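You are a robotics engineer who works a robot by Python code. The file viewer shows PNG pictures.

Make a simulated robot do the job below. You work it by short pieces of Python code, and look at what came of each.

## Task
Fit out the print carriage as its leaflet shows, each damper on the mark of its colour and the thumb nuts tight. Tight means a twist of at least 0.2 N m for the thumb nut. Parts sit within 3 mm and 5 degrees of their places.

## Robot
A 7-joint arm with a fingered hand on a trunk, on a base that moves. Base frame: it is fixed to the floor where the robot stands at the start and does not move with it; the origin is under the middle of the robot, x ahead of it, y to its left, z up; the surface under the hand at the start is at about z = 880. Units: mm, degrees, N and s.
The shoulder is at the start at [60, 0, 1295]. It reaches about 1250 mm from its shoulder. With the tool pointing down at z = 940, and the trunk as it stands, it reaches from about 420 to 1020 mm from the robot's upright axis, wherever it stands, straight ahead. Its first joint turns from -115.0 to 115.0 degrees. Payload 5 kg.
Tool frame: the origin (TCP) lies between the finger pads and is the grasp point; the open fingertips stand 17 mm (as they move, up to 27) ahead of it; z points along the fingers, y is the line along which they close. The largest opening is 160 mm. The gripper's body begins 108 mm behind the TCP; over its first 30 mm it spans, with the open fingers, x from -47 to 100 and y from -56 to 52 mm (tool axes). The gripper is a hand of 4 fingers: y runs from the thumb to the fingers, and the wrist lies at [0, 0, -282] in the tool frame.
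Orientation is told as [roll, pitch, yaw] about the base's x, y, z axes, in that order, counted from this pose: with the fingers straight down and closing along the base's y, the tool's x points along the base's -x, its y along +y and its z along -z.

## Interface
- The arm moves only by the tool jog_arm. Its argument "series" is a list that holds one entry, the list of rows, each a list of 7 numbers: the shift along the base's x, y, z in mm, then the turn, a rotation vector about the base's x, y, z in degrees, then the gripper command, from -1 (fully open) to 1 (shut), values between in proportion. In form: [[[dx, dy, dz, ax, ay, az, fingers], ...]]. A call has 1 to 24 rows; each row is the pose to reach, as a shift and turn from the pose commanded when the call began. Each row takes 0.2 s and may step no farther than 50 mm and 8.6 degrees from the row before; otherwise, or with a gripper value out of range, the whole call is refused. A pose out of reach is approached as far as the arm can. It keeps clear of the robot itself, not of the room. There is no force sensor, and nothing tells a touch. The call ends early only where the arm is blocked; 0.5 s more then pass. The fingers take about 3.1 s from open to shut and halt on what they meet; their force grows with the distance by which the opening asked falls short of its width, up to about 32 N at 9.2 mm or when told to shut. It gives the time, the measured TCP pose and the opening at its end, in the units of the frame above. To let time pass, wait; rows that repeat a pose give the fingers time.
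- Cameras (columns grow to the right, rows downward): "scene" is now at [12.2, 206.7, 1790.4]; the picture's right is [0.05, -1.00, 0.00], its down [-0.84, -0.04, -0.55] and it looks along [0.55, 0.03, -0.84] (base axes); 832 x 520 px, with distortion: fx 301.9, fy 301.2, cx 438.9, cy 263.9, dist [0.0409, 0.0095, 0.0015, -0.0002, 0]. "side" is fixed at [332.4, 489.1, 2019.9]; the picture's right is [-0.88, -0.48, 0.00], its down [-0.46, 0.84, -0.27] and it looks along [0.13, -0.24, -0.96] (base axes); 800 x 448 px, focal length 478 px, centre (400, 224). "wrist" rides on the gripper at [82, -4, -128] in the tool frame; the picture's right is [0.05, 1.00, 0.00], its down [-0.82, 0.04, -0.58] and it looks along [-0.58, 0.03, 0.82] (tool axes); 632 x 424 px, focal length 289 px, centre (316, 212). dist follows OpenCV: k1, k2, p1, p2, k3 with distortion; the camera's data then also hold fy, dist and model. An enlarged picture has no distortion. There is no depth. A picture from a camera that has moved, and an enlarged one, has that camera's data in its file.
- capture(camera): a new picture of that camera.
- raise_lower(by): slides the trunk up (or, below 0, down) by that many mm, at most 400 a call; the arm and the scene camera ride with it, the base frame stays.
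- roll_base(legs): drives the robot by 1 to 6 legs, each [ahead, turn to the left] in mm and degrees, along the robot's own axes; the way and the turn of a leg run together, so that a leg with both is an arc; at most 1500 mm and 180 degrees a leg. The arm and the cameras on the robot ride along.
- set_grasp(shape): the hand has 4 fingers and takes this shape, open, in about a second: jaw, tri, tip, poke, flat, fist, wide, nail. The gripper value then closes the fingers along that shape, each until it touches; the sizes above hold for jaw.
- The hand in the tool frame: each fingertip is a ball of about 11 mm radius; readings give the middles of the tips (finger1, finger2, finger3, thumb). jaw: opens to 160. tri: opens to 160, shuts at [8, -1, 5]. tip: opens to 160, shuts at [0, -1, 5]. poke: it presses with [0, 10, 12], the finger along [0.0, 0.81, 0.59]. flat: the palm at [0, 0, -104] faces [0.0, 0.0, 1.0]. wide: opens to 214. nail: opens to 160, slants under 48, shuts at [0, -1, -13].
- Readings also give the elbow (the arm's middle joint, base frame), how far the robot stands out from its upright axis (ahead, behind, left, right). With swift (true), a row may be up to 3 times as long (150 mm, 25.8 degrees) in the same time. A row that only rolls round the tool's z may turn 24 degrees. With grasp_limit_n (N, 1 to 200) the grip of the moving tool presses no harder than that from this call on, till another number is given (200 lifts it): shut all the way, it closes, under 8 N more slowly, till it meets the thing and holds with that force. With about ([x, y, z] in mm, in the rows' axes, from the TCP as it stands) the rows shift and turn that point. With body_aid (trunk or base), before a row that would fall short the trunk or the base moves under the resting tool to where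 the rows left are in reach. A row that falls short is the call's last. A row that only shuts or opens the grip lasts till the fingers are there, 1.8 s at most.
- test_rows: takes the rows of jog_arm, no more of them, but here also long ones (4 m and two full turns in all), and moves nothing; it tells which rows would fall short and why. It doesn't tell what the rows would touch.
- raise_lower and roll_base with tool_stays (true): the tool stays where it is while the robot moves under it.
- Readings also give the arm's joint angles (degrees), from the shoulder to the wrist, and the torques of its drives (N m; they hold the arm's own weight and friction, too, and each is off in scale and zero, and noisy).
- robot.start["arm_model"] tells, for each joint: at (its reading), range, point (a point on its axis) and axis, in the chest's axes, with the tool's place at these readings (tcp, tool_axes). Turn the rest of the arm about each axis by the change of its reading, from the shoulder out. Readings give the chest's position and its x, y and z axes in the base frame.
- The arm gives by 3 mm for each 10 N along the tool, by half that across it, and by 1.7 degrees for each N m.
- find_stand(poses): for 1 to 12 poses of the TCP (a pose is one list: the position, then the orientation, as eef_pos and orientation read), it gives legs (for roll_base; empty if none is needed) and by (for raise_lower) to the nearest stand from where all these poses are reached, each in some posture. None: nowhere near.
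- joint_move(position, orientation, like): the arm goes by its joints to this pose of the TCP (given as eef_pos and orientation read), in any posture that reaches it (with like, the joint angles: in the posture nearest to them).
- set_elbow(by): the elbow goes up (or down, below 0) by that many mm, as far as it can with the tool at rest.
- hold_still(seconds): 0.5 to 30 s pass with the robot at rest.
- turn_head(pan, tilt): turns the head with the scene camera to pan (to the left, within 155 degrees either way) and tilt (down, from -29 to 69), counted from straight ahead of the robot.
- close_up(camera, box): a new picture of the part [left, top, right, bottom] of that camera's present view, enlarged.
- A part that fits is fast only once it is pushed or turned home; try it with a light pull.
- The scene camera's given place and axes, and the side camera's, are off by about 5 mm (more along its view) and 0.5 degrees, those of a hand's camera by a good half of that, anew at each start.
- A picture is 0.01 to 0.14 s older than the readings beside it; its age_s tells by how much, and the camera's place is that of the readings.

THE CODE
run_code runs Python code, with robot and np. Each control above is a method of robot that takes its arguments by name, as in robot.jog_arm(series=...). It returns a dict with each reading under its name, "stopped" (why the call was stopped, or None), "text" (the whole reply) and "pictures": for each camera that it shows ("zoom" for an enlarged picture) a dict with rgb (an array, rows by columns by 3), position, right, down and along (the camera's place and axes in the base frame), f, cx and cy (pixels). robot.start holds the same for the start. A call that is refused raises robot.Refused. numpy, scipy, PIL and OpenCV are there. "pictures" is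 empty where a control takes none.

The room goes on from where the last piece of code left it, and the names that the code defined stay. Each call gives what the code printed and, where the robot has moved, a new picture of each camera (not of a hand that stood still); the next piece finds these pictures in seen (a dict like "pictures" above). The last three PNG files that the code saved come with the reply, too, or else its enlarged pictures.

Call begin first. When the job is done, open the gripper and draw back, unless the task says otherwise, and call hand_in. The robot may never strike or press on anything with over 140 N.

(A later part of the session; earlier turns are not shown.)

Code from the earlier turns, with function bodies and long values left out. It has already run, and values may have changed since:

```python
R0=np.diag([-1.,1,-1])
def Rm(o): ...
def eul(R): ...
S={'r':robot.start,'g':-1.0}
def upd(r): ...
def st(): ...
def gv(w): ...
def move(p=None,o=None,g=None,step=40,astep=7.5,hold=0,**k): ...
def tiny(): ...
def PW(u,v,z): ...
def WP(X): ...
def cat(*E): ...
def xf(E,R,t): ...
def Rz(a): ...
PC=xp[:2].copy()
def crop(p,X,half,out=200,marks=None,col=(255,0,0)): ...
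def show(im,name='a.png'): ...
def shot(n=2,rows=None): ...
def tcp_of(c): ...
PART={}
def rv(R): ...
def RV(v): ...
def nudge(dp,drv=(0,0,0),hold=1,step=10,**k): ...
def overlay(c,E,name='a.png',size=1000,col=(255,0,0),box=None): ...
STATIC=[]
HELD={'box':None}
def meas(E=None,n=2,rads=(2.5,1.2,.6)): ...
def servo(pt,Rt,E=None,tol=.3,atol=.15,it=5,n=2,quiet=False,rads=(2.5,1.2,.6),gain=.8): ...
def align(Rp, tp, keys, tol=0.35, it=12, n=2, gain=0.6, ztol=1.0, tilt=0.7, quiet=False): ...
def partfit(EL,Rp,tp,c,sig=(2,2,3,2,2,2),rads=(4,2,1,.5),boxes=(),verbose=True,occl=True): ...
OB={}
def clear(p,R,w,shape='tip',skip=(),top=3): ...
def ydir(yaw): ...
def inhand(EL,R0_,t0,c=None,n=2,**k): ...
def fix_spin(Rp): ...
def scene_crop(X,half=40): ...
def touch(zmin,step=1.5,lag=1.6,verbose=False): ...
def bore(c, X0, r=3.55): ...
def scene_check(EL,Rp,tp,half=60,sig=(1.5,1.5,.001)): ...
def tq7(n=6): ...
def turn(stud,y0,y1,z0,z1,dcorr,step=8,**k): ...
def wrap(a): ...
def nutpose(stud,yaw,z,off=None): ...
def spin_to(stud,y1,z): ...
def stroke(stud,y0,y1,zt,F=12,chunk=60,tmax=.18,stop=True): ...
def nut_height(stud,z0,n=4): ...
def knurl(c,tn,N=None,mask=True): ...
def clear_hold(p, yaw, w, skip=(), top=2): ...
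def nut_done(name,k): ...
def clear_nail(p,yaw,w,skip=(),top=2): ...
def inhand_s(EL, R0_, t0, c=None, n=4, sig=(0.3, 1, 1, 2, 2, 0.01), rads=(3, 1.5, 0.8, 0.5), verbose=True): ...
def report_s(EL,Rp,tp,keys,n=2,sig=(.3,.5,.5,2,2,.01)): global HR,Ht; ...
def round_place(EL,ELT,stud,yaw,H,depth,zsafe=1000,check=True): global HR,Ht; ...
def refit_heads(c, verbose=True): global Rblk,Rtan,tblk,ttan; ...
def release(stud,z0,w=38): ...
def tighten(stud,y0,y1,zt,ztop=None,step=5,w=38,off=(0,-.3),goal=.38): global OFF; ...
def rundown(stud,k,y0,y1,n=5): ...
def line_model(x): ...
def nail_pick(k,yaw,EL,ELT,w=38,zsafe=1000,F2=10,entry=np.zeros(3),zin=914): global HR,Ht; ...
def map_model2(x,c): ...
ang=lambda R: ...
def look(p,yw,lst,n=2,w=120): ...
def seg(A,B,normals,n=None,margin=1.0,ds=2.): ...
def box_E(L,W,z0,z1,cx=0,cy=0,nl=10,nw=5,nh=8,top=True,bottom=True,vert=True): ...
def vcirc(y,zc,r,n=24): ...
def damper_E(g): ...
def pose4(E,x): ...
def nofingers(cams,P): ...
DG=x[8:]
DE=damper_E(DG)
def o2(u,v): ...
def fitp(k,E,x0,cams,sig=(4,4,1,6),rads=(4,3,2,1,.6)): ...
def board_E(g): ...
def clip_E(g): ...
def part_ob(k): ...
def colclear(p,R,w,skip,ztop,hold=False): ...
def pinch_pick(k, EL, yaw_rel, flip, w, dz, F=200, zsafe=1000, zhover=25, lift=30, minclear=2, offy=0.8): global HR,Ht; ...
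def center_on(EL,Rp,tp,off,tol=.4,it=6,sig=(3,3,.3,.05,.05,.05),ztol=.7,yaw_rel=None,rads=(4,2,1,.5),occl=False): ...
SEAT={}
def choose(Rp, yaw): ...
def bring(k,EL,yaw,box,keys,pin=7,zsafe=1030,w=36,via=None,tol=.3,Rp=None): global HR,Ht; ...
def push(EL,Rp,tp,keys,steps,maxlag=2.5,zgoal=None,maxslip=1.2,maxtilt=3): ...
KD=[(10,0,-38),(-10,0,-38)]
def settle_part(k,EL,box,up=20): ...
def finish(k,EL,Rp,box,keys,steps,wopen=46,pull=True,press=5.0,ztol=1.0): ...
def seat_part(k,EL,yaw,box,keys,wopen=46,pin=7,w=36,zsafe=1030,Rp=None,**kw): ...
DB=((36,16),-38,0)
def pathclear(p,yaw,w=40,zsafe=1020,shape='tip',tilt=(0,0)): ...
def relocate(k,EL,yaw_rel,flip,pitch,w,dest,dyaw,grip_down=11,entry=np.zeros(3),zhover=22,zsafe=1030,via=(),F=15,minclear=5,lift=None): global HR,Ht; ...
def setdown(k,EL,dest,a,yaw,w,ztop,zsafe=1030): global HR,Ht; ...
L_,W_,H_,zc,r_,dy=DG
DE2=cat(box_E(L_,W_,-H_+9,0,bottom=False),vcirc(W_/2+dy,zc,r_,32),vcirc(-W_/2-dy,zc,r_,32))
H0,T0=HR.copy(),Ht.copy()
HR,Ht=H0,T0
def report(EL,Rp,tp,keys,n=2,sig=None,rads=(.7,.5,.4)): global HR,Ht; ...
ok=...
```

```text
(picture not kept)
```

```python
tiny()
def retest(k,EL,yaw,box,keys,dz=-4,wopen=44,wclosed=None):
    global HR,Ht
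    R0_,tp=SEAT[k]; Rt=Rm([0,0,yaw]); pt=tp+[0,0,dz]+ydir(yaw)*.5
    move(pt+[0,0,S['cp'][2]-pt[2]],Rt,hold=1); move(pt,Rt,step=8,hold=1); p,R=servo(pt,Rt,tol=.4,atol=.6,it=5,quiet=True)
    Rp=min((R0_,R0_@Rz(180)),key=lambda Q:abs(wrap(ang(Q)-ang(R0_)))); HR=R.T@Rp; Ht=R.T@(tp-p)
    move(g=1,hold=8,grasp_limit_n=8); move(g=1,hold=4,grasp_limit_n=25); upd(robot.hold_still(seconds=1.5))
    e,lag=report(EL,Rp,tp,keys); l0=lag[2]; z0=e[:,2].mean(); p0=tcp_of(S['cam'])[0][2]
    for i in range(4):
        nudge([0,0,.5]); e,lag=report(EL,Rp,tp,keys)
        if e[:,2].mean()-z0>1.2: break
    print('rose %.2f, hand rose %.2f, lag change %.1f'%(e[:,2].mean()-z0,tcp_of(S['cam'])[0][2]-p0,lag[2]-l0))
    nudge([0,0,-(i+1)*.5-6],hold=2); e,lag=report(EL,Rp,tp,keys); nudge([0,0,lag[2]-.5]); move(g=gv(wopen),hold=3); nudge([0,0,20])
DE3=cat(box_E(L_,W_,-8,0,bottom=False,vert=False))
retest('pink',DE3,114.4,DB,[(10,0,0),(-10,0,0)])
```

```text
off [ 0.    0.22 -0.07] rot [ 0.2 -0.3  0.5] slip 0.0 lag 0.4 inl 0.99 1.00
off [ 0.01  0.22 -0.06] rot [ 0.3 -0.3  0.6] slip 0.0 lag -0.1 inl 0.99 1.00
off [-0.13  0.29  1.07] rot [0.8 0.1 0.5] slip 0.3 lag 0.2 inl 0.98 0.83
off [-0.21  0.52  1.07] rot [1.1 0.5 0.1] slip 0.2 lag -0.4 inl 0.98 0.70
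off [ 0.99 -1.26  2.45] rot [ 3.5  0.5 -0. ] slip 1.8 lag -0.1 inl 0.97 0.86
rose 2.51, hand rose 1.51, lag change -0.5
off [-0.3  -0.24 -0.15] rot [ 3.8  0.7 -0.2] slip 0.9 lag 4.6 inl 0.98 0.91
at 1683 s; pictures: scene, wrist, side, t.png
```

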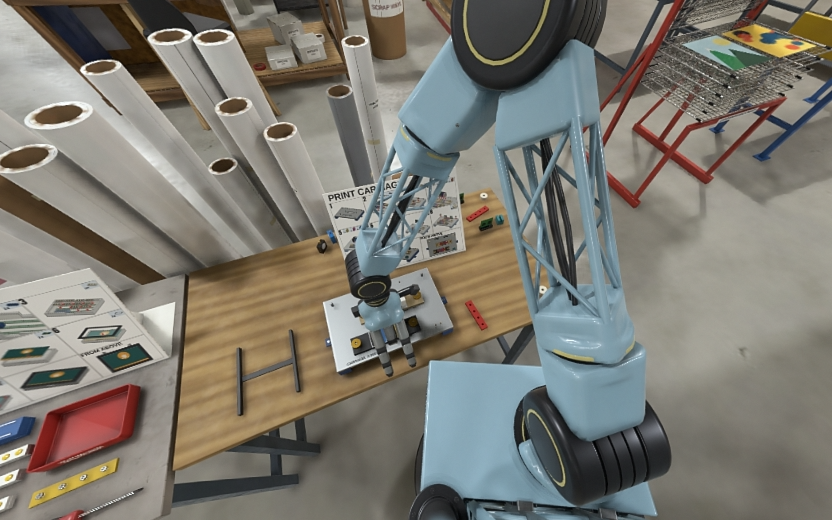

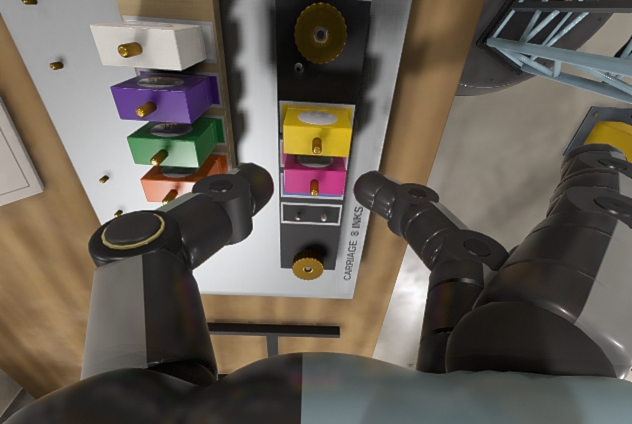

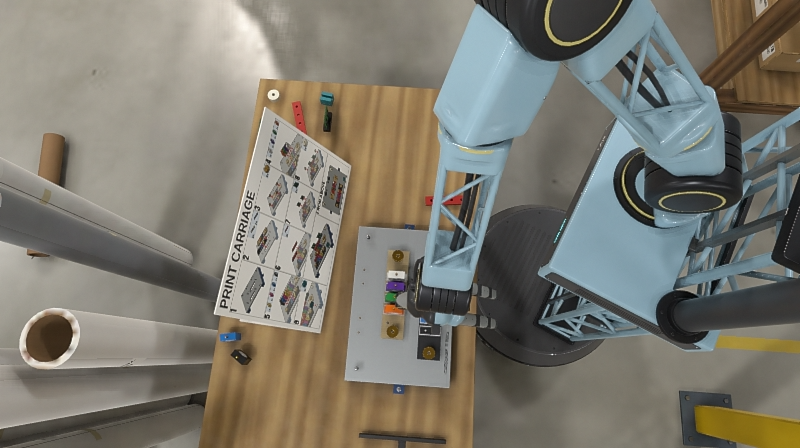

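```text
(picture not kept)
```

```python
tiny()
def regrip(k,yaw,dz=-4,F=200):
    global HR,Ht
    R0_,tp=SEAT[k]; Rt=Rm([0,0,yaw]); pt=tp+[0,0,dz]+ydir(yaw)*.5
    move(pt+[0,0,S['cp'][2]-pt[2]],Rt,hold=1); move(pt,Rt,step=8,hold=1); p,R=servo(pt,Rt,tol=.35,atol=.5,it=6,quiet=True)
    HR=R.T@R0_; Ht=R.T@(tp-p); move(g=1,hold=8,grasp_limit_n=8); move(g=1,hold=4,grasp_limit_n=F); upd(robot.hold_still(seconds=2))
    p,R=meas(); S['z0']=p[2]; print('gripped: lag',p-S['cp'],S['r']['gripper_width'])
def handz(): p,R=meas(); return p[2]-S['z0'],(p-S['cp'])[2]
def press_test(press=8,pull=2.2):
    d,l=handz()
    for f in (.5,1):
        nudge([0,0,l-press*f-.5],hold=2); d,l=handz(); print('press: hand %.2f lag %.1f'%(d,l),'tq2',S['r']['joint torques'][1])
    nudge([0,0,l+.3]); d,l=handz(); print('neutral: hand %.2f lag %.1f'%(d,l)); d0=d
    for i in range(int(pull/.55)):
        nudge([0,0,.55]); d,l=handz(); print('pull: hand %.2f lag %.1f'%(d-d0,l))
        if d-d0>1.4: break
    fast=l<-1.0 and d-d0<1.2; print('FAST' if fast else 'LOOSE'); return fast,d-d0,l
regrip('pink',114.4); fast,d,l=press_test()
im=crop(S['cam'],SEAT['pink'][1]-[0,0,15],50,600); show(im)
```

```text
gripped: lag [ 0.42 -0.92  0.11] 30.8
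press: hand -0.65 lag 3.9 tq2 -24.09
press: hand -1.39 lag 7.8 tq2 -19.93
neutral: hand -0.28 lag 0.8
pull: hand 0.03 lag 0.3
pull: hand -0.00 lag -0.3
pull: hand 0.89 lag 0.1
pull: hand 1.56 lag 0.2
LOOSE
at 1697 s; pictures: scene, wrist, side, t.png, a.png
```

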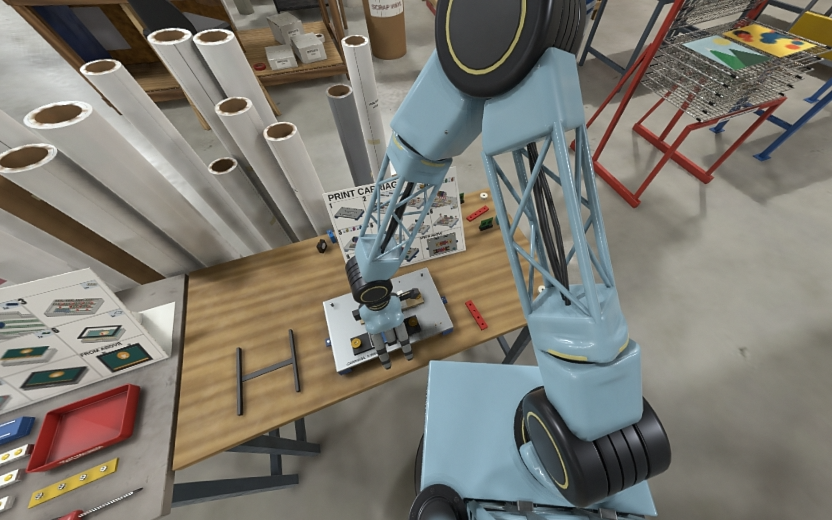

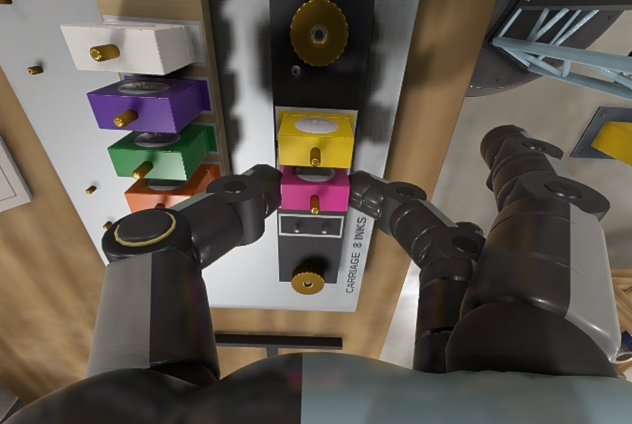

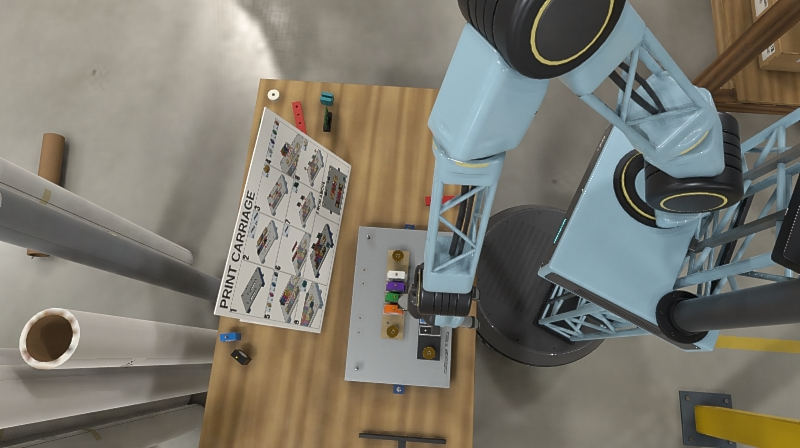

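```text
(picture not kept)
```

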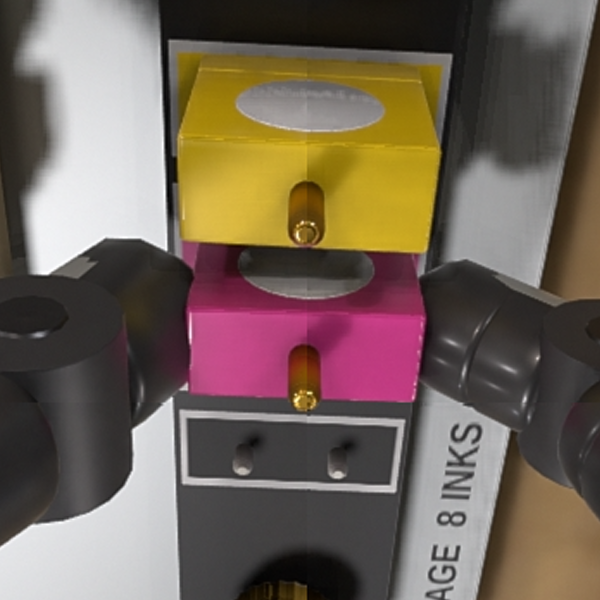

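```python
import inspect
tiny()
print(S)
names=['move','nudge','goto','gv','st','shot','meas','inhand','inhand_s','tcp_for','align','report','push','touch','bring','finish','seat_part','press_test','handz','retest']
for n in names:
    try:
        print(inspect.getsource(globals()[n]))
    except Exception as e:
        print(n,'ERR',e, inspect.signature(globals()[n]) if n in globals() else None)
```

```text
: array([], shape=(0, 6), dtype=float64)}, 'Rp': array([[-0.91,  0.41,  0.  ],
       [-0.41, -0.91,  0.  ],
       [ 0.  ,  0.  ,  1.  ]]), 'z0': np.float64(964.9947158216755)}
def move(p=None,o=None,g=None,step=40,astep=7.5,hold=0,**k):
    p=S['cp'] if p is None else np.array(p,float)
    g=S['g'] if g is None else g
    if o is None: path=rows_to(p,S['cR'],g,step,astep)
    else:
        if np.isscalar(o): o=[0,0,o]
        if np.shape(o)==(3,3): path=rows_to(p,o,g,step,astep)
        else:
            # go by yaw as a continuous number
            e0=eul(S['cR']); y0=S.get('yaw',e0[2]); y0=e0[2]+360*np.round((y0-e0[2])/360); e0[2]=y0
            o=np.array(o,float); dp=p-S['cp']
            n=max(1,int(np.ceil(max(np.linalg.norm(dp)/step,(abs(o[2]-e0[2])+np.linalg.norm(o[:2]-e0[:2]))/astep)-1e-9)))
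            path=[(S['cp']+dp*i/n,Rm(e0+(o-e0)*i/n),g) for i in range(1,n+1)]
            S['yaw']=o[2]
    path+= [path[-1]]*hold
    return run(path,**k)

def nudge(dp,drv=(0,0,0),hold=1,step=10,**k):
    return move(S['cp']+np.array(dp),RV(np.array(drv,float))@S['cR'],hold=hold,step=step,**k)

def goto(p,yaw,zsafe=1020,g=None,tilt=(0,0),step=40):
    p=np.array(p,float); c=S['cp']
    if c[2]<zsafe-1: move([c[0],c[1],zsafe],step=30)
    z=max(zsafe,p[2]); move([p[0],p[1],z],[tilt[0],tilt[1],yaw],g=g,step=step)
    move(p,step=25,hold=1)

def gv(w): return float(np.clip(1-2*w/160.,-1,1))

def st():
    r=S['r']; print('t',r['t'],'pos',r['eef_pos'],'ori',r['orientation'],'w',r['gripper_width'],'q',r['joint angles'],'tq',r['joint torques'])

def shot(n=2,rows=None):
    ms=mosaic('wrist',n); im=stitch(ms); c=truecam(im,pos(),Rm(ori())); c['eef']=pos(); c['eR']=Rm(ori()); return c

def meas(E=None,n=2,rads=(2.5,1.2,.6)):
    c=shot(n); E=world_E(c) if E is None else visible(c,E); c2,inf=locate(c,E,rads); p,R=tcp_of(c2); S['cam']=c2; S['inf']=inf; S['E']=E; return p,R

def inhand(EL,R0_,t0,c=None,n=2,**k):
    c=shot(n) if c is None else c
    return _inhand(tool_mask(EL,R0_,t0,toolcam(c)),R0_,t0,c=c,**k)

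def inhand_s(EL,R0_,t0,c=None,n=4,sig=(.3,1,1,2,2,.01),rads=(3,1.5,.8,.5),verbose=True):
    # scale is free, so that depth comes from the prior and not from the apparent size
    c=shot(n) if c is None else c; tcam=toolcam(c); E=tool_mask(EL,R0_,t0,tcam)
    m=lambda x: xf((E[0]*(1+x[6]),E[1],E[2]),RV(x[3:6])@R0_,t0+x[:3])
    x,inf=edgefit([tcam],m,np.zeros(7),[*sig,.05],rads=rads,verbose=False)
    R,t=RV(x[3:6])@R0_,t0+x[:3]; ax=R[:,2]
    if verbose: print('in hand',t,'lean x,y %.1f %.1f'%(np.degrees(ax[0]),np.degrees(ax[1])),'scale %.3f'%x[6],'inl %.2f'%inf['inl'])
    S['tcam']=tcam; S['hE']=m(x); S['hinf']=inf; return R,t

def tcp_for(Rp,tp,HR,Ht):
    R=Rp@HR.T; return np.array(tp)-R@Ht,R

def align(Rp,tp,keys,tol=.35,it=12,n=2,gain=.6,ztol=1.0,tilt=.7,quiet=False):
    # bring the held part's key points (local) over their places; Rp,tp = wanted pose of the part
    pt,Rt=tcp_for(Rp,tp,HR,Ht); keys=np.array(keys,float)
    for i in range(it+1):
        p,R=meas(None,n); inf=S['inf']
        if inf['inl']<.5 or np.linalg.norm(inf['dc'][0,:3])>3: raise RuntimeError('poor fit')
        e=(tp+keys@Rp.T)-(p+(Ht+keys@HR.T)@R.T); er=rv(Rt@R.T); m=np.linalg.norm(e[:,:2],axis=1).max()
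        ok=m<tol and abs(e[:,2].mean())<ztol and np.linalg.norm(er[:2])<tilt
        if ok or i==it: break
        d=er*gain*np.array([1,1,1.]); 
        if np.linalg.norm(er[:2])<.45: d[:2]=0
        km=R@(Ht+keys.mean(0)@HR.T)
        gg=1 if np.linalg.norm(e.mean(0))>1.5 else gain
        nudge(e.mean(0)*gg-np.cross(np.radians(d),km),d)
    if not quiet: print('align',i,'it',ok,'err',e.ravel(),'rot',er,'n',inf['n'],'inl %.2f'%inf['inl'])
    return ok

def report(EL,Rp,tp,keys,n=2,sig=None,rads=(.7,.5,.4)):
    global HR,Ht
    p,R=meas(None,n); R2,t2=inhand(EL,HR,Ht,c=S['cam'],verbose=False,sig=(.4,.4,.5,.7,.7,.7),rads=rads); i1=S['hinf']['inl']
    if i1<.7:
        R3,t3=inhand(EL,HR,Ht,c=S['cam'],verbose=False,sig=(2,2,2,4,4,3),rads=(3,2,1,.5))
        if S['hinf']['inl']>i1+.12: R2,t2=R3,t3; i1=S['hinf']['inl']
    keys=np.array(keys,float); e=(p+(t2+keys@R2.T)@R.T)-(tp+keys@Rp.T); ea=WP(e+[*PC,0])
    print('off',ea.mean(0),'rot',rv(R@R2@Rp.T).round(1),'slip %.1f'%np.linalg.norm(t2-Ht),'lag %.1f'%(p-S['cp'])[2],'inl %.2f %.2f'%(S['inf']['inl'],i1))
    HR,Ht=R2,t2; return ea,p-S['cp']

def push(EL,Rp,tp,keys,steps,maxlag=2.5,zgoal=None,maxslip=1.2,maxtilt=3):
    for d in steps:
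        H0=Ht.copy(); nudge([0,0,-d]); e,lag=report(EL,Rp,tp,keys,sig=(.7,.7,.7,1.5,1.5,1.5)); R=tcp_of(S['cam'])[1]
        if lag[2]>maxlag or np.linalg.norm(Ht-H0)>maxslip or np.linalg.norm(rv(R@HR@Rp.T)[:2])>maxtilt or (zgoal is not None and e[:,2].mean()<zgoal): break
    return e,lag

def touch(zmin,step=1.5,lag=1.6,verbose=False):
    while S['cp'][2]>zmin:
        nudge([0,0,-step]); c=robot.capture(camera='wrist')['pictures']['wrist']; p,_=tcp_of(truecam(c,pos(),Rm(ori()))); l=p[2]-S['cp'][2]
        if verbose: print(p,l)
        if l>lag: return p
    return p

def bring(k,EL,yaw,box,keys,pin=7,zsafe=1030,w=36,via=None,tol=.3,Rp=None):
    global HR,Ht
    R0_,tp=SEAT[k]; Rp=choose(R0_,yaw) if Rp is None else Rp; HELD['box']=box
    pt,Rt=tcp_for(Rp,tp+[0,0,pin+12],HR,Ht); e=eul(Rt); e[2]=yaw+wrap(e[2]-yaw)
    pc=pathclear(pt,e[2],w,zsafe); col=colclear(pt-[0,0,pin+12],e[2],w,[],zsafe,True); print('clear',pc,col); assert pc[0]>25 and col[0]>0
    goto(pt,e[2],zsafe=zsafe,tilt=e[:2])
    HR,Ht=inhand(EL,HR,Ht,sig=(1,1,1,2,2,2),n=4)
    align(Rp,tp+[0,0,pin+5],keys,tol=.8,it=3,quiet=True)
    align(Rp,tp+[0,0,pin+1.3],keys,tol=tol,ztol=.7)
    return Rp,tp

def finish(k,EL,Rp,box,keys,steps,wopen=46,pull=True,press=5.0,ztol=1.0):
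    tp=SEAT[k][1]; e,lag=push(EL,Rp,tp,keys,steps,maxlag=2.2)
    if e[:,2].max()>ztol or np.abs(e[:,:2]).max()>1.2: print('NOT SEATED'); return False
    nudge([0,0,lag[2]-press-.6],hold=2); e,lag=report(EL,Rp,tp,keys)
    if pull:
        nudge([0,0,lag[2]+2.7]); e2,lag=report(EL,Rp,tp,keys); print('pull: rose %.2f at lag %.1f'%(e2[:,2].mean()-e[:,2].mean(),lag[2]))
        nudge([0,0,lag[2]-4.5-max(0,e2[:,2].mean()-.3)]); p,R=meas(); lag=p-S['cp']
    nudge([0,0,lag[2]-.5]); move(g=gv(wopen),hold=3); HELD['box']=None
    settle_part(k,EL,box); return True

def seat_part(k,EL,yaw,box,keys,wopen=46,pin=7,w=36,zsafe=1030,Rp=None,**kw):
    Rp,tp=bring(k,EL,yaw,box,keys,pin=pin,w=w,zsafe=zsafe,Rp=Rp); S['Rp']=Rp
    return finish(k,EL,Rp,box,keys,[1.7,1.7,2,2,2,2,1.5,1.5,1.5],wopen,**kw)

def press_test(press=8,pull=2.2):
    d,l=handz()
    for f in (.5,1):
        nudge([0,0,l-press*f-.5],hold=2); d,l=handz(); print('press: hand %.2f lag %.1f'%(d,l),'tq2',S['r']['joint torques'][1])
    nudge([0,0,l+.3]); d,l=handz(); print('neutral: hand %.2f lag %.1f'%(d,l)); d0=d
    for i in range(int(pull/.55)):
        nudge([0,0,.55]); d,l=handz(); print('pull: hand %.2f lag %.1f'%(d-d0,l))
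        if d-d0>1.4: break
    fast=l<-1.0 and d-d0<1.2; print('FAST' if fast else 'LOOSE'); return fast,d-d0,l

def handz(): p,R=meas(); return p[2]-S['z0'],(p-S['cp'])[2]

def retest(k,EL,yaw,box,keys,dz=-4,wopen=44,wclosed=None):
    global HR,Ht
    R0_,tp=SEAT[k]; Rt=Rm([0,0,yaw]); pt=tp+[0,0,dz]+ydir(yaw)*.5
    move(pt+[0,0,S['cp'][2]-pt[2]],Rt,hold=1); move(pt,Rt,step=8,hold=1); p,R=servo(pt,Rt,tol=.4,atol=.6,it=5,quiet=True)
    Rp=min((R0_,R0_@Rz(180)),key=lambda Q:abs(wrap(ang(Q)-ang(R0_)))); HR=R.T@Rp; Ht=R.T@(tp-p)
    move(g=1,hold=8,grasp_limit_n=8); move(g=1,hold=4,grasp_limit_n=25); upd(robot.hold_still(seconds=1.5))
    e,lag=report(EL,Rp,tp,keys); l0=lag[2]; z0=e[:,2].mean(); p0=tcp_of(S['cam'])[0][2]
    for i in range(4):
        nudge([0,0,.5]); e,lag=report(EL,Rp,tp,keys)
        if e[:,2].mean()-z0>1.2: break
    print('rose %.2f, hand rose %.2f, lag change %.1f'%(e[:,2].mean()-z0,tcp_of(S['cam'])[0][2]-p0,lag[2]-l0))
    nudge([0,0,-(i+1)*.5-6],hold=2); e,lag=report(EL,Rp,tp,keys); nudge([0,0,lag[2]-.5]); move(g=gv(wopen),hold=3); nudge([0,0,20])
at 1697 s; pictures: t.png
```

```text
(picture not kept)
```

```python
tiny()
print(list(S.keys()))
st()
```

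```text
['r', 'g', 'cp', 'cR', 'yaw', 'cam', 'inf', 'tcam', 'hE', 'hinf', 'E', 'pE', 'pinf', 'Rp', 'z0']
t 1697.3 pos [319.4, 365.2, 966.8] ori [-0.3, 0.3, 114.1] w 31.5 q [-21.9, 39.7, 37.5, 134.9, -65.2, 25.8, -89.0] tq [-3.32, -27.55, 7.45, -2.84, 0.28, 0.13, -0.27]
at 1697 s; pictures: t.png
```

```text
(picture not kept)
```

```python
c=shot(2)
from PIL import Image
Image.fromarray(c['rgb']).save('w.png')
print(c['rgb'].shape)
```

```text
(848, 1264, 3)
at 1697 s; pictures: w.png
```

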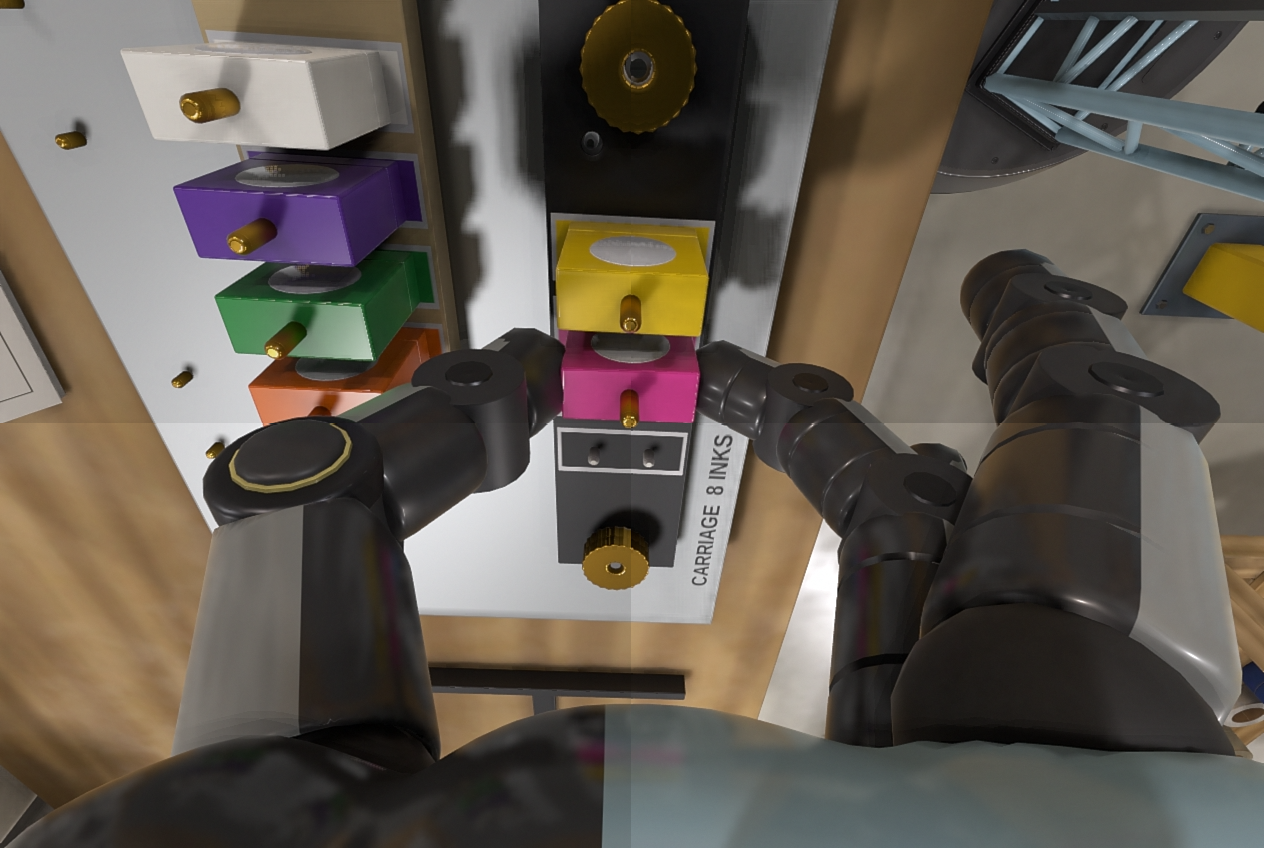

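```python
tiny()
Rp=S['Rp']; tp=SEAT['pink'][1]
print(KD, DB, HELD)
e,lag=report(DE,Rp,tp,KD)
for i in range(4):
    nudge([0,0,3]); e,lag=report(DE,Rp,tp,KD)
HR,Ht=inhand(DE,HR,Ht,sig=(1,1,1,2,2,2),n=4)
im=overlay(S['tcam'],S['hE'],box=(.3,.25,.7,.65))
```

```text
[(10, 0, -38), (-10, 0, -38)] ((36, 16), -38, 0) {'box': None}
off [-0.78 -0.75  1.21] rot [-0.  -0.4  0.3] slip 1.1 lag 0.2 inl 0.95 0.86
off [ 0.   -0.65  4.22] rot [ 0.4 -0.6  0.3] slip 0.1 lag 0.2 inl 0.99 0.85
off [-0.03 -0.95  7.44] rot [-0.7 -1.1 -0.1] slip 0.3 lag 0.2 inl 0.97 0.87
off [ 0.36 -0.89  9.96] rot [-0.7 -1.5  0.5] slip 0.2 lag -0.5 inl 0.97 0.87
off [-0.47 -0.81 13.17] rot [-0.8 -1.3  0.4] slip 0.2 lag -0.1 inl 0.99 0.88
in hand t [-0.4   0.46 -4.94] tilt [  1.38  -0.25 -90.38] n 66 inl 0.91
at 1700 s; pictures: scene, wrist, side, t.png, a.png
```

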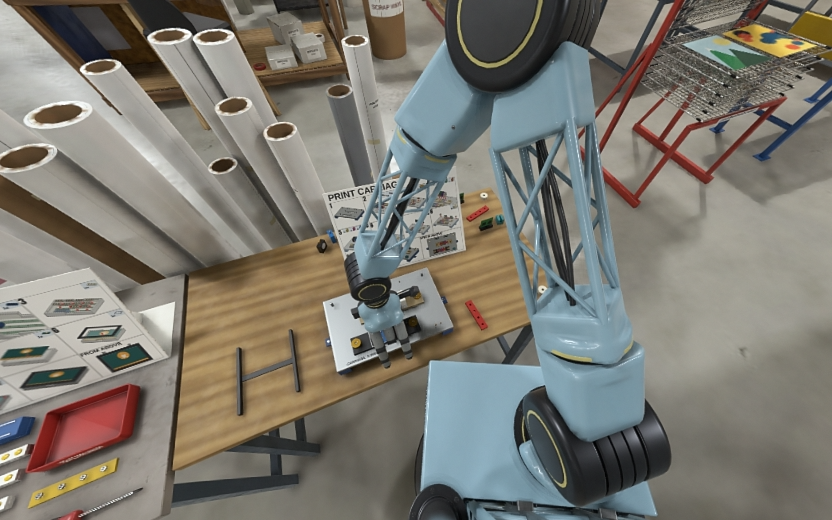

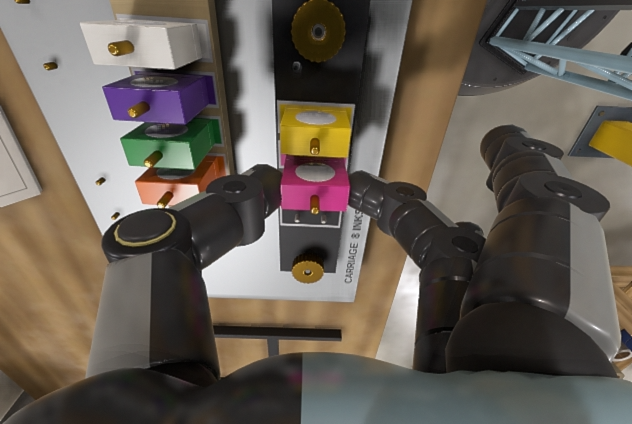

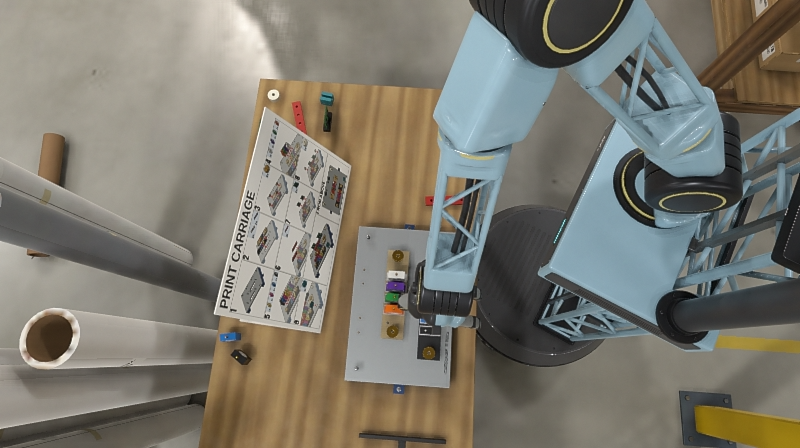

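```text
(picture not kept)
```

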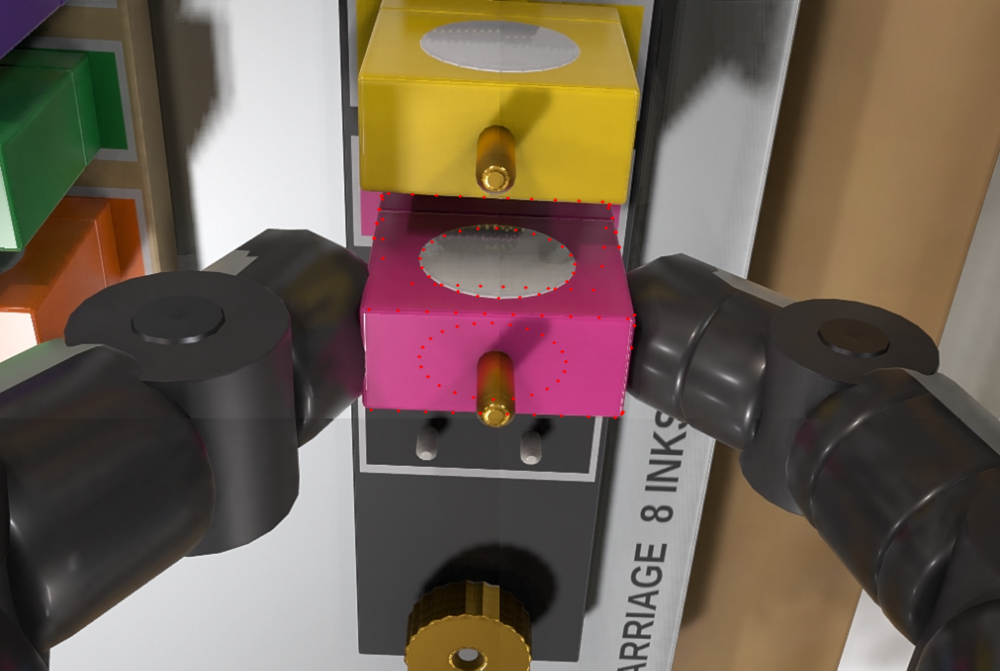

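```python
tiny()
HELD['box']=DB
align(Rp,tp+[0,0,8.5],KD,tol=.25,ztol=.7,tilt=.5)
for d in [1.5,1.5,1.5,1,1,1,1,1,1,1]:
    nudge([0,0,-d]); e,lag=report(DE,Rp,tp,KD)
    if lag[2]>2.2: break
print(lag)
```

```text
align 3 it True err [-0.04  0.15  0.49 -0.02  0.11  0.44] rot [-0.17  0.09 -0.14] n 272 inl 0.99
off [0.47 0.53 6.79] rot [-0.2 -0.9  0. ] slip 0.1 lag -0.5 inl 0.97 0.85
off [0.6  0.6  5.66] rot [-0.9 -1.   0.1] slip 0.1 lag -0.1 inl 0.98 0.81
off [0.72 0.57 4.38] rot [-0.5 -0.7  0.1] slip 0.1 lag 0.2 inl 0.99 0.79
off [0.38 0.53 3.03] rot [-0.5 -0.5  0.2] slip 0.1 lag -0.0 inl 0.99 0.80
off [-2.47  0.56  2.92] rot [4.9 1.7 0.4] slip 1.0 lag -0.1 inl 0.99 0.76
off [-2.45  0.39  2.88] rot [4.7 1.8 0.5] slip 0.1 lag 0.9 inl 0.99 0.82
off [-3.    0.72  1.98] rot [5.1 1.9 0.5] slip 0.3 lag 0.7 inl 0.99 0.69
off [-3.73  0.19  0.84] rot [5.3 1.9 0.6] slip 0.2 lag 0.4 inl 1.00 0.75
off [-3.9   0.28  0.9 ] rot [5.6 2.  0.5] slip 0.2 lag 1.2 inl 0.99 0.68
off [-3.7   0.12  0.92] rot [5.2 2.1 0.5] slip 0.2 lag 2.1 inl 0.99 0.73
[-0.24 -0.12  2.1 ]
at 1707 s; pictures: scene, wrist, side, t.png
```

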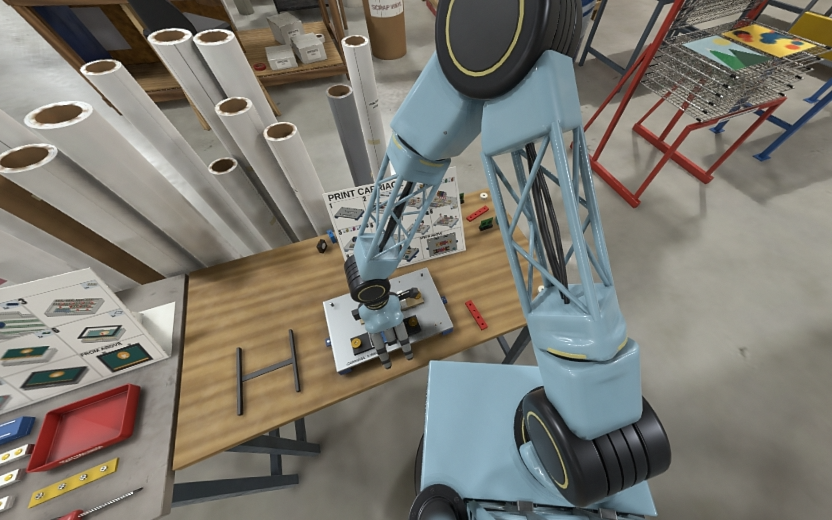

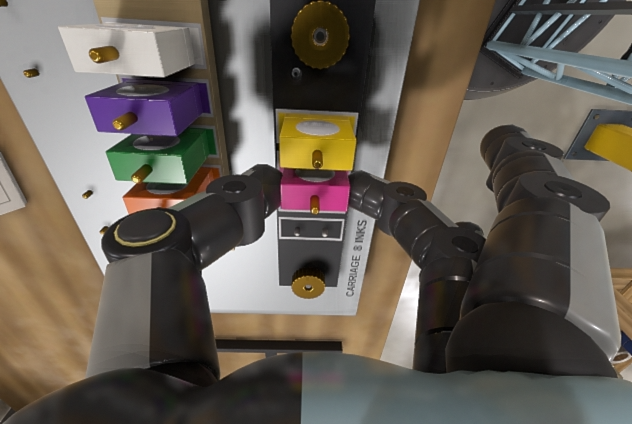

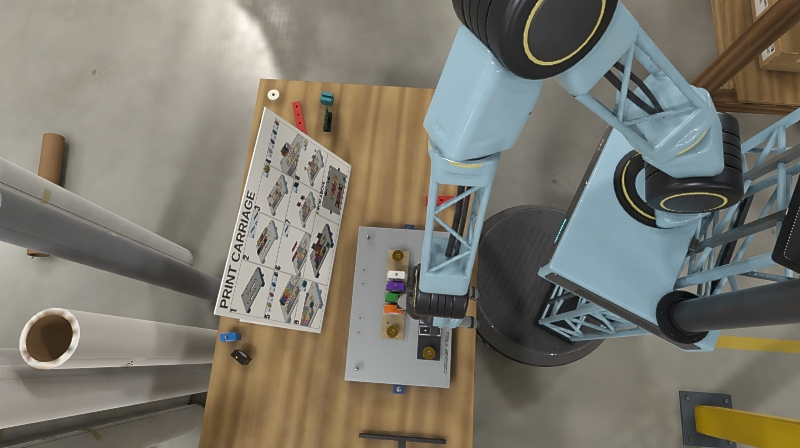

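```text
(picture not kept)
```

```python
HELD['box']=None
p,R=meas(n=4); c=S['cam']
R2,t2=partfit(DE,Rp,tp,c,sig=(1,1,1,2,2,2),rads=(2,1,.5),boxes=STATIC)
overlay(c,S['pE'],box=(.38,.25,.62,.6),size=900)
print(p,eul(R),p-S['cp'])
print(R.T@(t2-p), eul(R.T@R2))
```

```text
part off(u,v,z) [-0.11 -0.09  0.54] rot [ 2.69 -1.38  0.8 ] n 23 inl 0.87
[320.47 364.86 964.24] [  0.54   0.85 114.24] [-0.21 -0.11  2.12]
[-0.1   0.43 -6.13] [  2.7    2.93 -90.91]
at 1707 s; pictures: a.png
```

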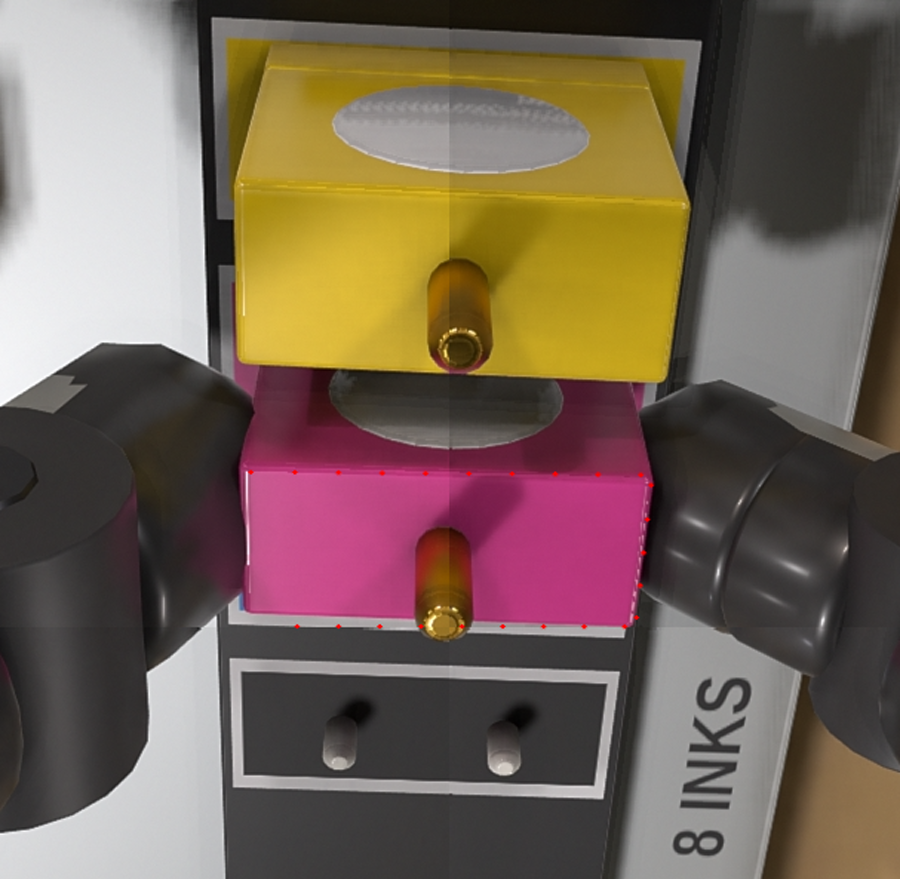

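```python
tiny()
HR=R.T@Rp; Ht=R.T@(tp-p); HELD['box']=DB
res=press_test(press=5,pull=2.2)
```

```text
press: hand -0.80 lag 3.0 tq2 -24.01
press: hand -1.25 lag 5.0 tq2 -22.74
neutral: hand -0.67 lag 0.3
pull: hand 0.15 lag -0.1
pull: hand 0.21 lag -0.6
pull: hand 0.35 lag -1.0
pull: hand 0.39 lag -1.5
FAST
at 1711 s; pictures: scene, wrist, side, t.png
```

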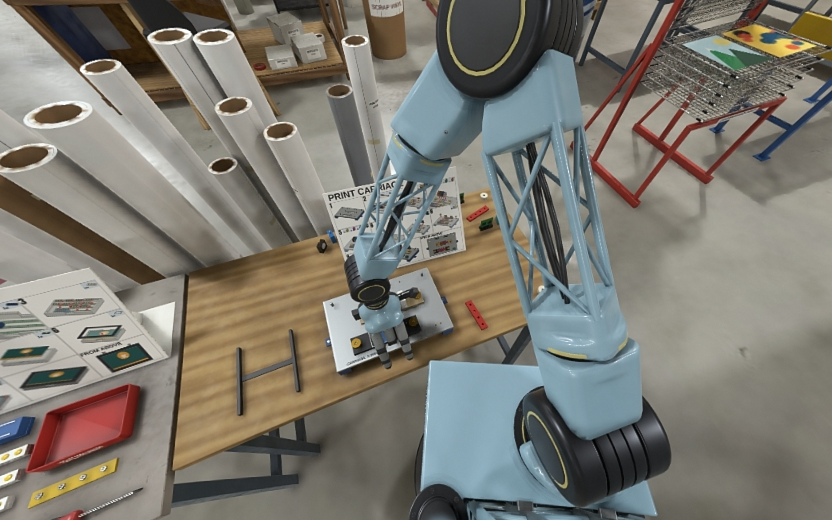

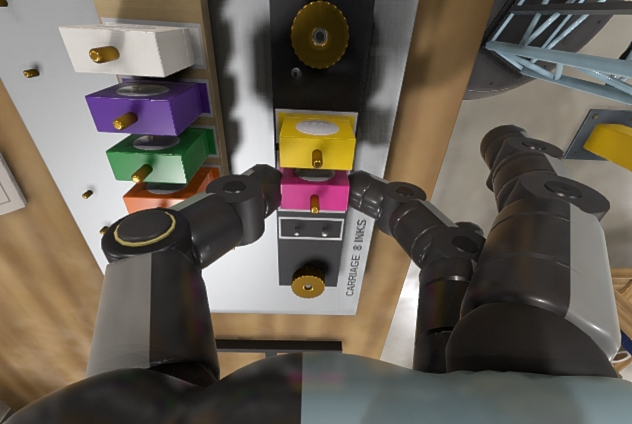

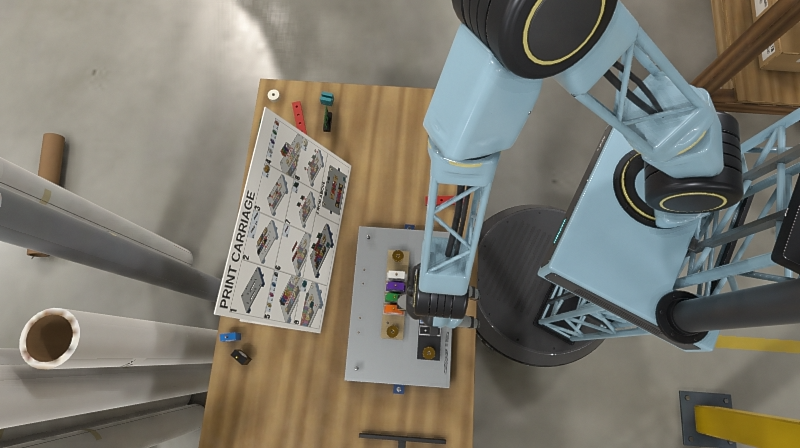

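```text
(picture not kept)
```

```python
tiny()
d,l=handz(); nudge([0,0,l-2.0]); d,l=handz(); print(d,l); nudge([0,0,l-.5]); move(g=gv(44),hold=3); HELD['box']=None
print(len(STATIC), [np.round(WP(s[1]),1) for s in STATIC])
nudge([0,0,20])
print('pink' in OB, PART['pink'], SEAT['pink'][1])
```

```text
-0.6537619867244757 1.631395765049433
12 [array([ 19.7,  16.7, 931.9]), array([-19.3, -65.7, 931.8]), array([105. ,  16.7, 946.2]), array([ 65. , -65.2, 946.2]), array([-64.9,  16.8, 946.2]), array([-104.8,  -65.1,  946.2]), array([ 57.2,  16.3, 969.9]), array([ 32.2,  16.6, 969.9]), array([  7.2,  16.8, 969.9]), array([-17.7,  17.1, 969.9]), array([ 18.1, -65.8, 969.8]), array([ -6.8, -65.7, 969.8])]
True [ 320.17  364.82  969.83 -155.58] [320.17 364.82 969.83]
at 1715 s; pictures: scene, wrist, side, t.png
```

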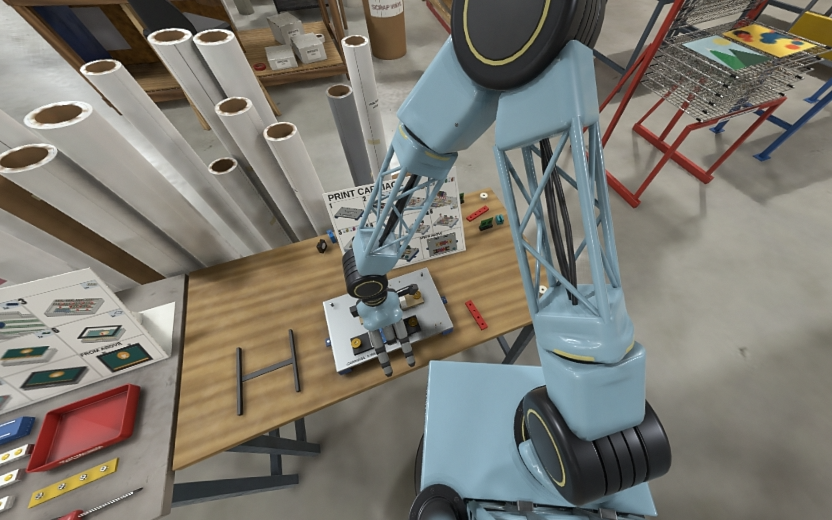

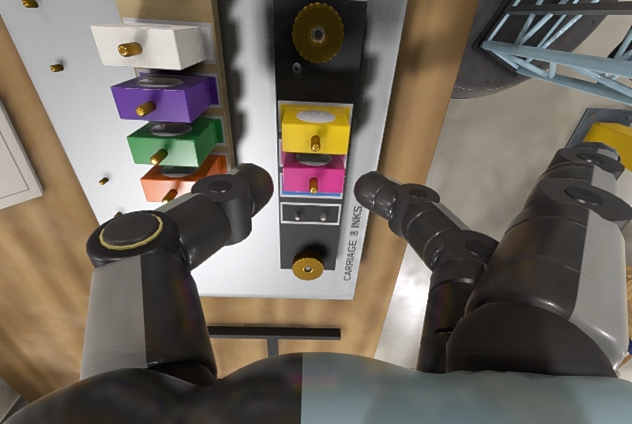

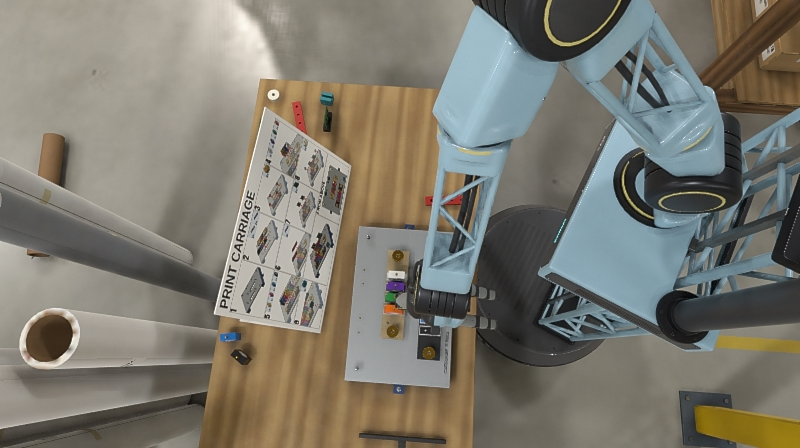

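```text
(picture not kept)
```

```python
tiny()
print(list(OB.keys()))
def grasp_opts(k,yaw_rel,flip,pitch,w,entry=np.zeros(3),grip_down=11,zhover=22,zsafe=1030,roll=0):
    x=PART[k]; yaw=x[3]+yaw_rel+flip; R=Rm([roll,pitch,yaw]); tp=np.array(x[:3])
    off=np.array([0,0,-grip_down])-R@[0,-.8,5.5]; pt=tp+off; ph=pt+[0,0,zhover]; E0=ph+entry
    pts=[pt+[0,0,h] for h in np.linspace(0,zhover,4)]+[np.r_[E0[:2],h] for h in np.arange(E0[2],zsafe,10)]; side=[ph+entry*s for s in np.linspace(0,1,8)]
    col=min([clear(q,R,w,skip=[k],top=1)[0] for q in pts]+[clear(q,R,w,skip=[] if np.any(entry) else [k],top=1)[0] for q in side]); ch=min(clear_hold(q,R,w-12,[k],1)[0] for q in pts+side)
    return round(yaw,1),col,ch
for yr,w in ((180,30),(90,48)):
    for flip in (-360,-180,0):
        for pitch in (-25,-12,0,12,25):
            print('blackd',yr,flip,pitch,grasp_opts('blackd',yr,flip,pitch,w))
```

```text
['leaflet', 'plate', 'sBL', 'sBR', 'sFL', 'sFR', 'kB', 'kF', 'aL', 'aR', 'b1', 'b2', 'b3', 'b4', 'c1', 'c2', 'tan', 'black', 'nut2', 'roller2', 'bar1', 'blue', 'blackd', 'roller1', 'bar2', 'board1', 'clip', 'board2', 'nut3', 'nut1', 'foot', 'tubes', 'nut4', 'white', 'purple', 'green', 'orange', 'H1', 'H2', 'yellow', 'pink']
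blackd 180 -360 -25 (np.float64(-9.5), (20.1, 'leaflet'), (20.5, 'blue'))
blackd 180 -360 -12 (np.float64(-9.5), (15.1, 'leaflet'), (18.3, 'leaflet'))
blackd 180 -360 0 (np.float64(-9.5), (13.7, 'leaflet'), (14.7, 'leaflet'))
blackd 180 -360 12 (np.float64(-9.5), (14.6, 'leaflet'), (14.6, 'leaflet'))
blackd 180 -360 25 (np.float64(-9.5), (-18.5, 'tubes'), (-18.5, 'tubes'))
blackd 180 -180 -25 (np.float64(170.5), (-17.6, 'tubes'), (-17.6, 'tubes'))
blackd 180 -180 -12 (np.float64(170.5), (-11.5, 'leaflet'), (-11.8, 'leaflet'))
blackd 180 -180 0 (np.float64(170.5), (-10.0, 'leaflet'), (-10.7, 'leaflet'))
blackd 180 -180 12 (np.float64(170.5), (-10.5, 'leaflet'), (-10.6, 'leaflet'))
blackd 180 -180 25 (np.float64(170.5), (-10.0, 'leaflet'), (-10.8, 'leaflet'))
blackd 180 0 -25 (np.float64(350.5), (20.1, 'leaflet'), (20.5, 'blue'))
blackd 180 0 -12 (np.float64(350.5), (15.1, 'leaflet'), (18.3, 'leaflet'))
blackd 180 0 0 (np.float64(350.5), (13.7, 'leaflet'), (14.7, 'leaflet'))
blackd 180 0 12 (np.float64(350.5), (14.6, 'leaflet'), (14.6, 'leaflet'))
blackd 180 0 25 (np.float64(350.5), (-18.5, 'tubes'), (-18.5, 'tubes'))
blackd 90 -360 -25 (np.float64(-99.5), (-2.6, 'blue'), (1.0, 'blue'))
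blackd 90 -360 -12 (np.float64(-99.5), (-4.3, 'blue'), (-0.8, 'blue'))
blackd 90 -360 0 (np.float64(-99.5), (-6.1, 'blue'), (-2.6, 'blue'))
blackd 90 -360 12 (np.float64(-99.5), (-13.4, 'leaflet'), (-13.4, 'leaflet'))
blackd 90 -360 25 (np.float64(-99.5), (-43.1, 'leaflet'), (-43.1, 'leaflet'))
blackd 90 -180 -25 (np.float64(80.5), (-42.0, 'leaflet'), (-42.0, 'leaflet'))
blackd 90 -180 -12 (np.float64(80.5), (-20.9, 'leaflet'), (-20.9, 'leaflet'))
blackd 90 -180 0 (np.float64(80.5), (-20.3, 'leaflet'), (-20.3, 'leaflet'))
blackd 90 -180 12 (np.float64(80.5), (-2.0, 'blue'), (2.0, 'blue'))
blackd 90 -180 25 (np.float64(80.5), (0.0, 'blue'), (4.1, 'blue'))
blackd 90 0 -25 (np.float64(260.5), (-2.6, 'blue'), (1.0, 'blue'))
blackd 90 0 -12 (np.float64(260.5), (-4.3, 'blue'), (-0.8, 'blue'))
blackd 90 0 0 (np.float64(260.5), (-6.1, 'blue'), (-2.6, 'blue'))
blackd 90 0 12 (np.float64(260.5), (-13.4, 'leaflet'), (-13.4, 'leaflet'))
blackd 90 0 25 (np.float64(260.5), (-43.1, 'leaflet'), (-43.1, 'leaflet'))
at 1715 s; pictures: t.png
```

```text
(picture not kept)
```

```python
tiny()
for k in ('H1','H2','foot'): 
    P=WP(OB[k].data); print(k,P.min(0),P.max(0))
for uv in ((-235,235),(-235,200),(-300,250),(-310,300),(-330,240),(-250,300),(-200,200),(-170,180)):
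    q=PW(*uv,912); print(uv,q,clear_hold(q,24.4,24),clear_hold(q,114.4,48),colclear(q,114.4,48,[],1040))
x=PART['blackd']
print(robot.find_stand(poses=[[x[0],x[1],912,0,-12,-9.5],[x[0],x[1],1030,0,-12,-9.5],[*PART['blue'][:2],912,0,12,123]])['text'])
```

```text
H1 [-300.42 -119.02  880.  ] [-277.37   76.16  900.  ]
H2 [-445.07 -117.99  880.  ] [-422.94   76.83  900.  ]
foot [-79.21 152.08 884.99] [357.91 373.   885.  ]
(-235, 235) [498.6  697.47 912.  ] [(82.8, 'leaflet'), (97.5, 'blackd')] [(19.8, 'plate'), (33.7, 'H1')] (19.8, 'plate')
(-235, 200) [466.77 682.9  912.  ] [(74.0, 'plate'), (86.3, 'leaflet')] [(16.3, 'H1'), (19.0, 'plate')] (16.7, 'H1')
(-300, 250) [485.17 762.81 912.  ] [(inf, 'H1'), (inf, 'H2')] [(45.2, 'H1'), (85.2, 'plate')] (45.2, 'H1')
(-310, 300) [526.47 792.72 912.  ] [(95.3, 'blackd'), (inf, 'H1')] [(91.9, 'H1'), (inf, 'H2')] (91.9, 'H1')
(-330, 240) [463.59 785.92 912.  ] [(inf, 'H1'), (inf, 'H2')] [(36.0, 'H1'), (66.9, 'H2')] (36.0, 'H1')
(-250, 300) [551.45 738.16 912.  ] [(53.1, 'blackd'), (103.5, 'blue')] [(65.1, 'plate'), (70.0, 'leaflet')] (65.1, 'plate')
(-200, 200) [481.34 651.07 912.  ] [(53.5, 'leaflet'), (71.2, 'plate')] [(-9.2, 'plate'), (7.2, 'aL')] (-6.4, 'plate')
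(-170, 180) [475.65 615.47 912.  ] [(41.0, 'leaflet'), (51.2, 'plate')] [(-8.9, 'plate'), (1.8, 'aL')] (-6.4, 'plate')
legs: [[0.0, 26.6], [167.7, 0.0], [0.0, -26.6]]
by: 0.0
at 1715 s; pictures: scene, wrist, side, t.png
```

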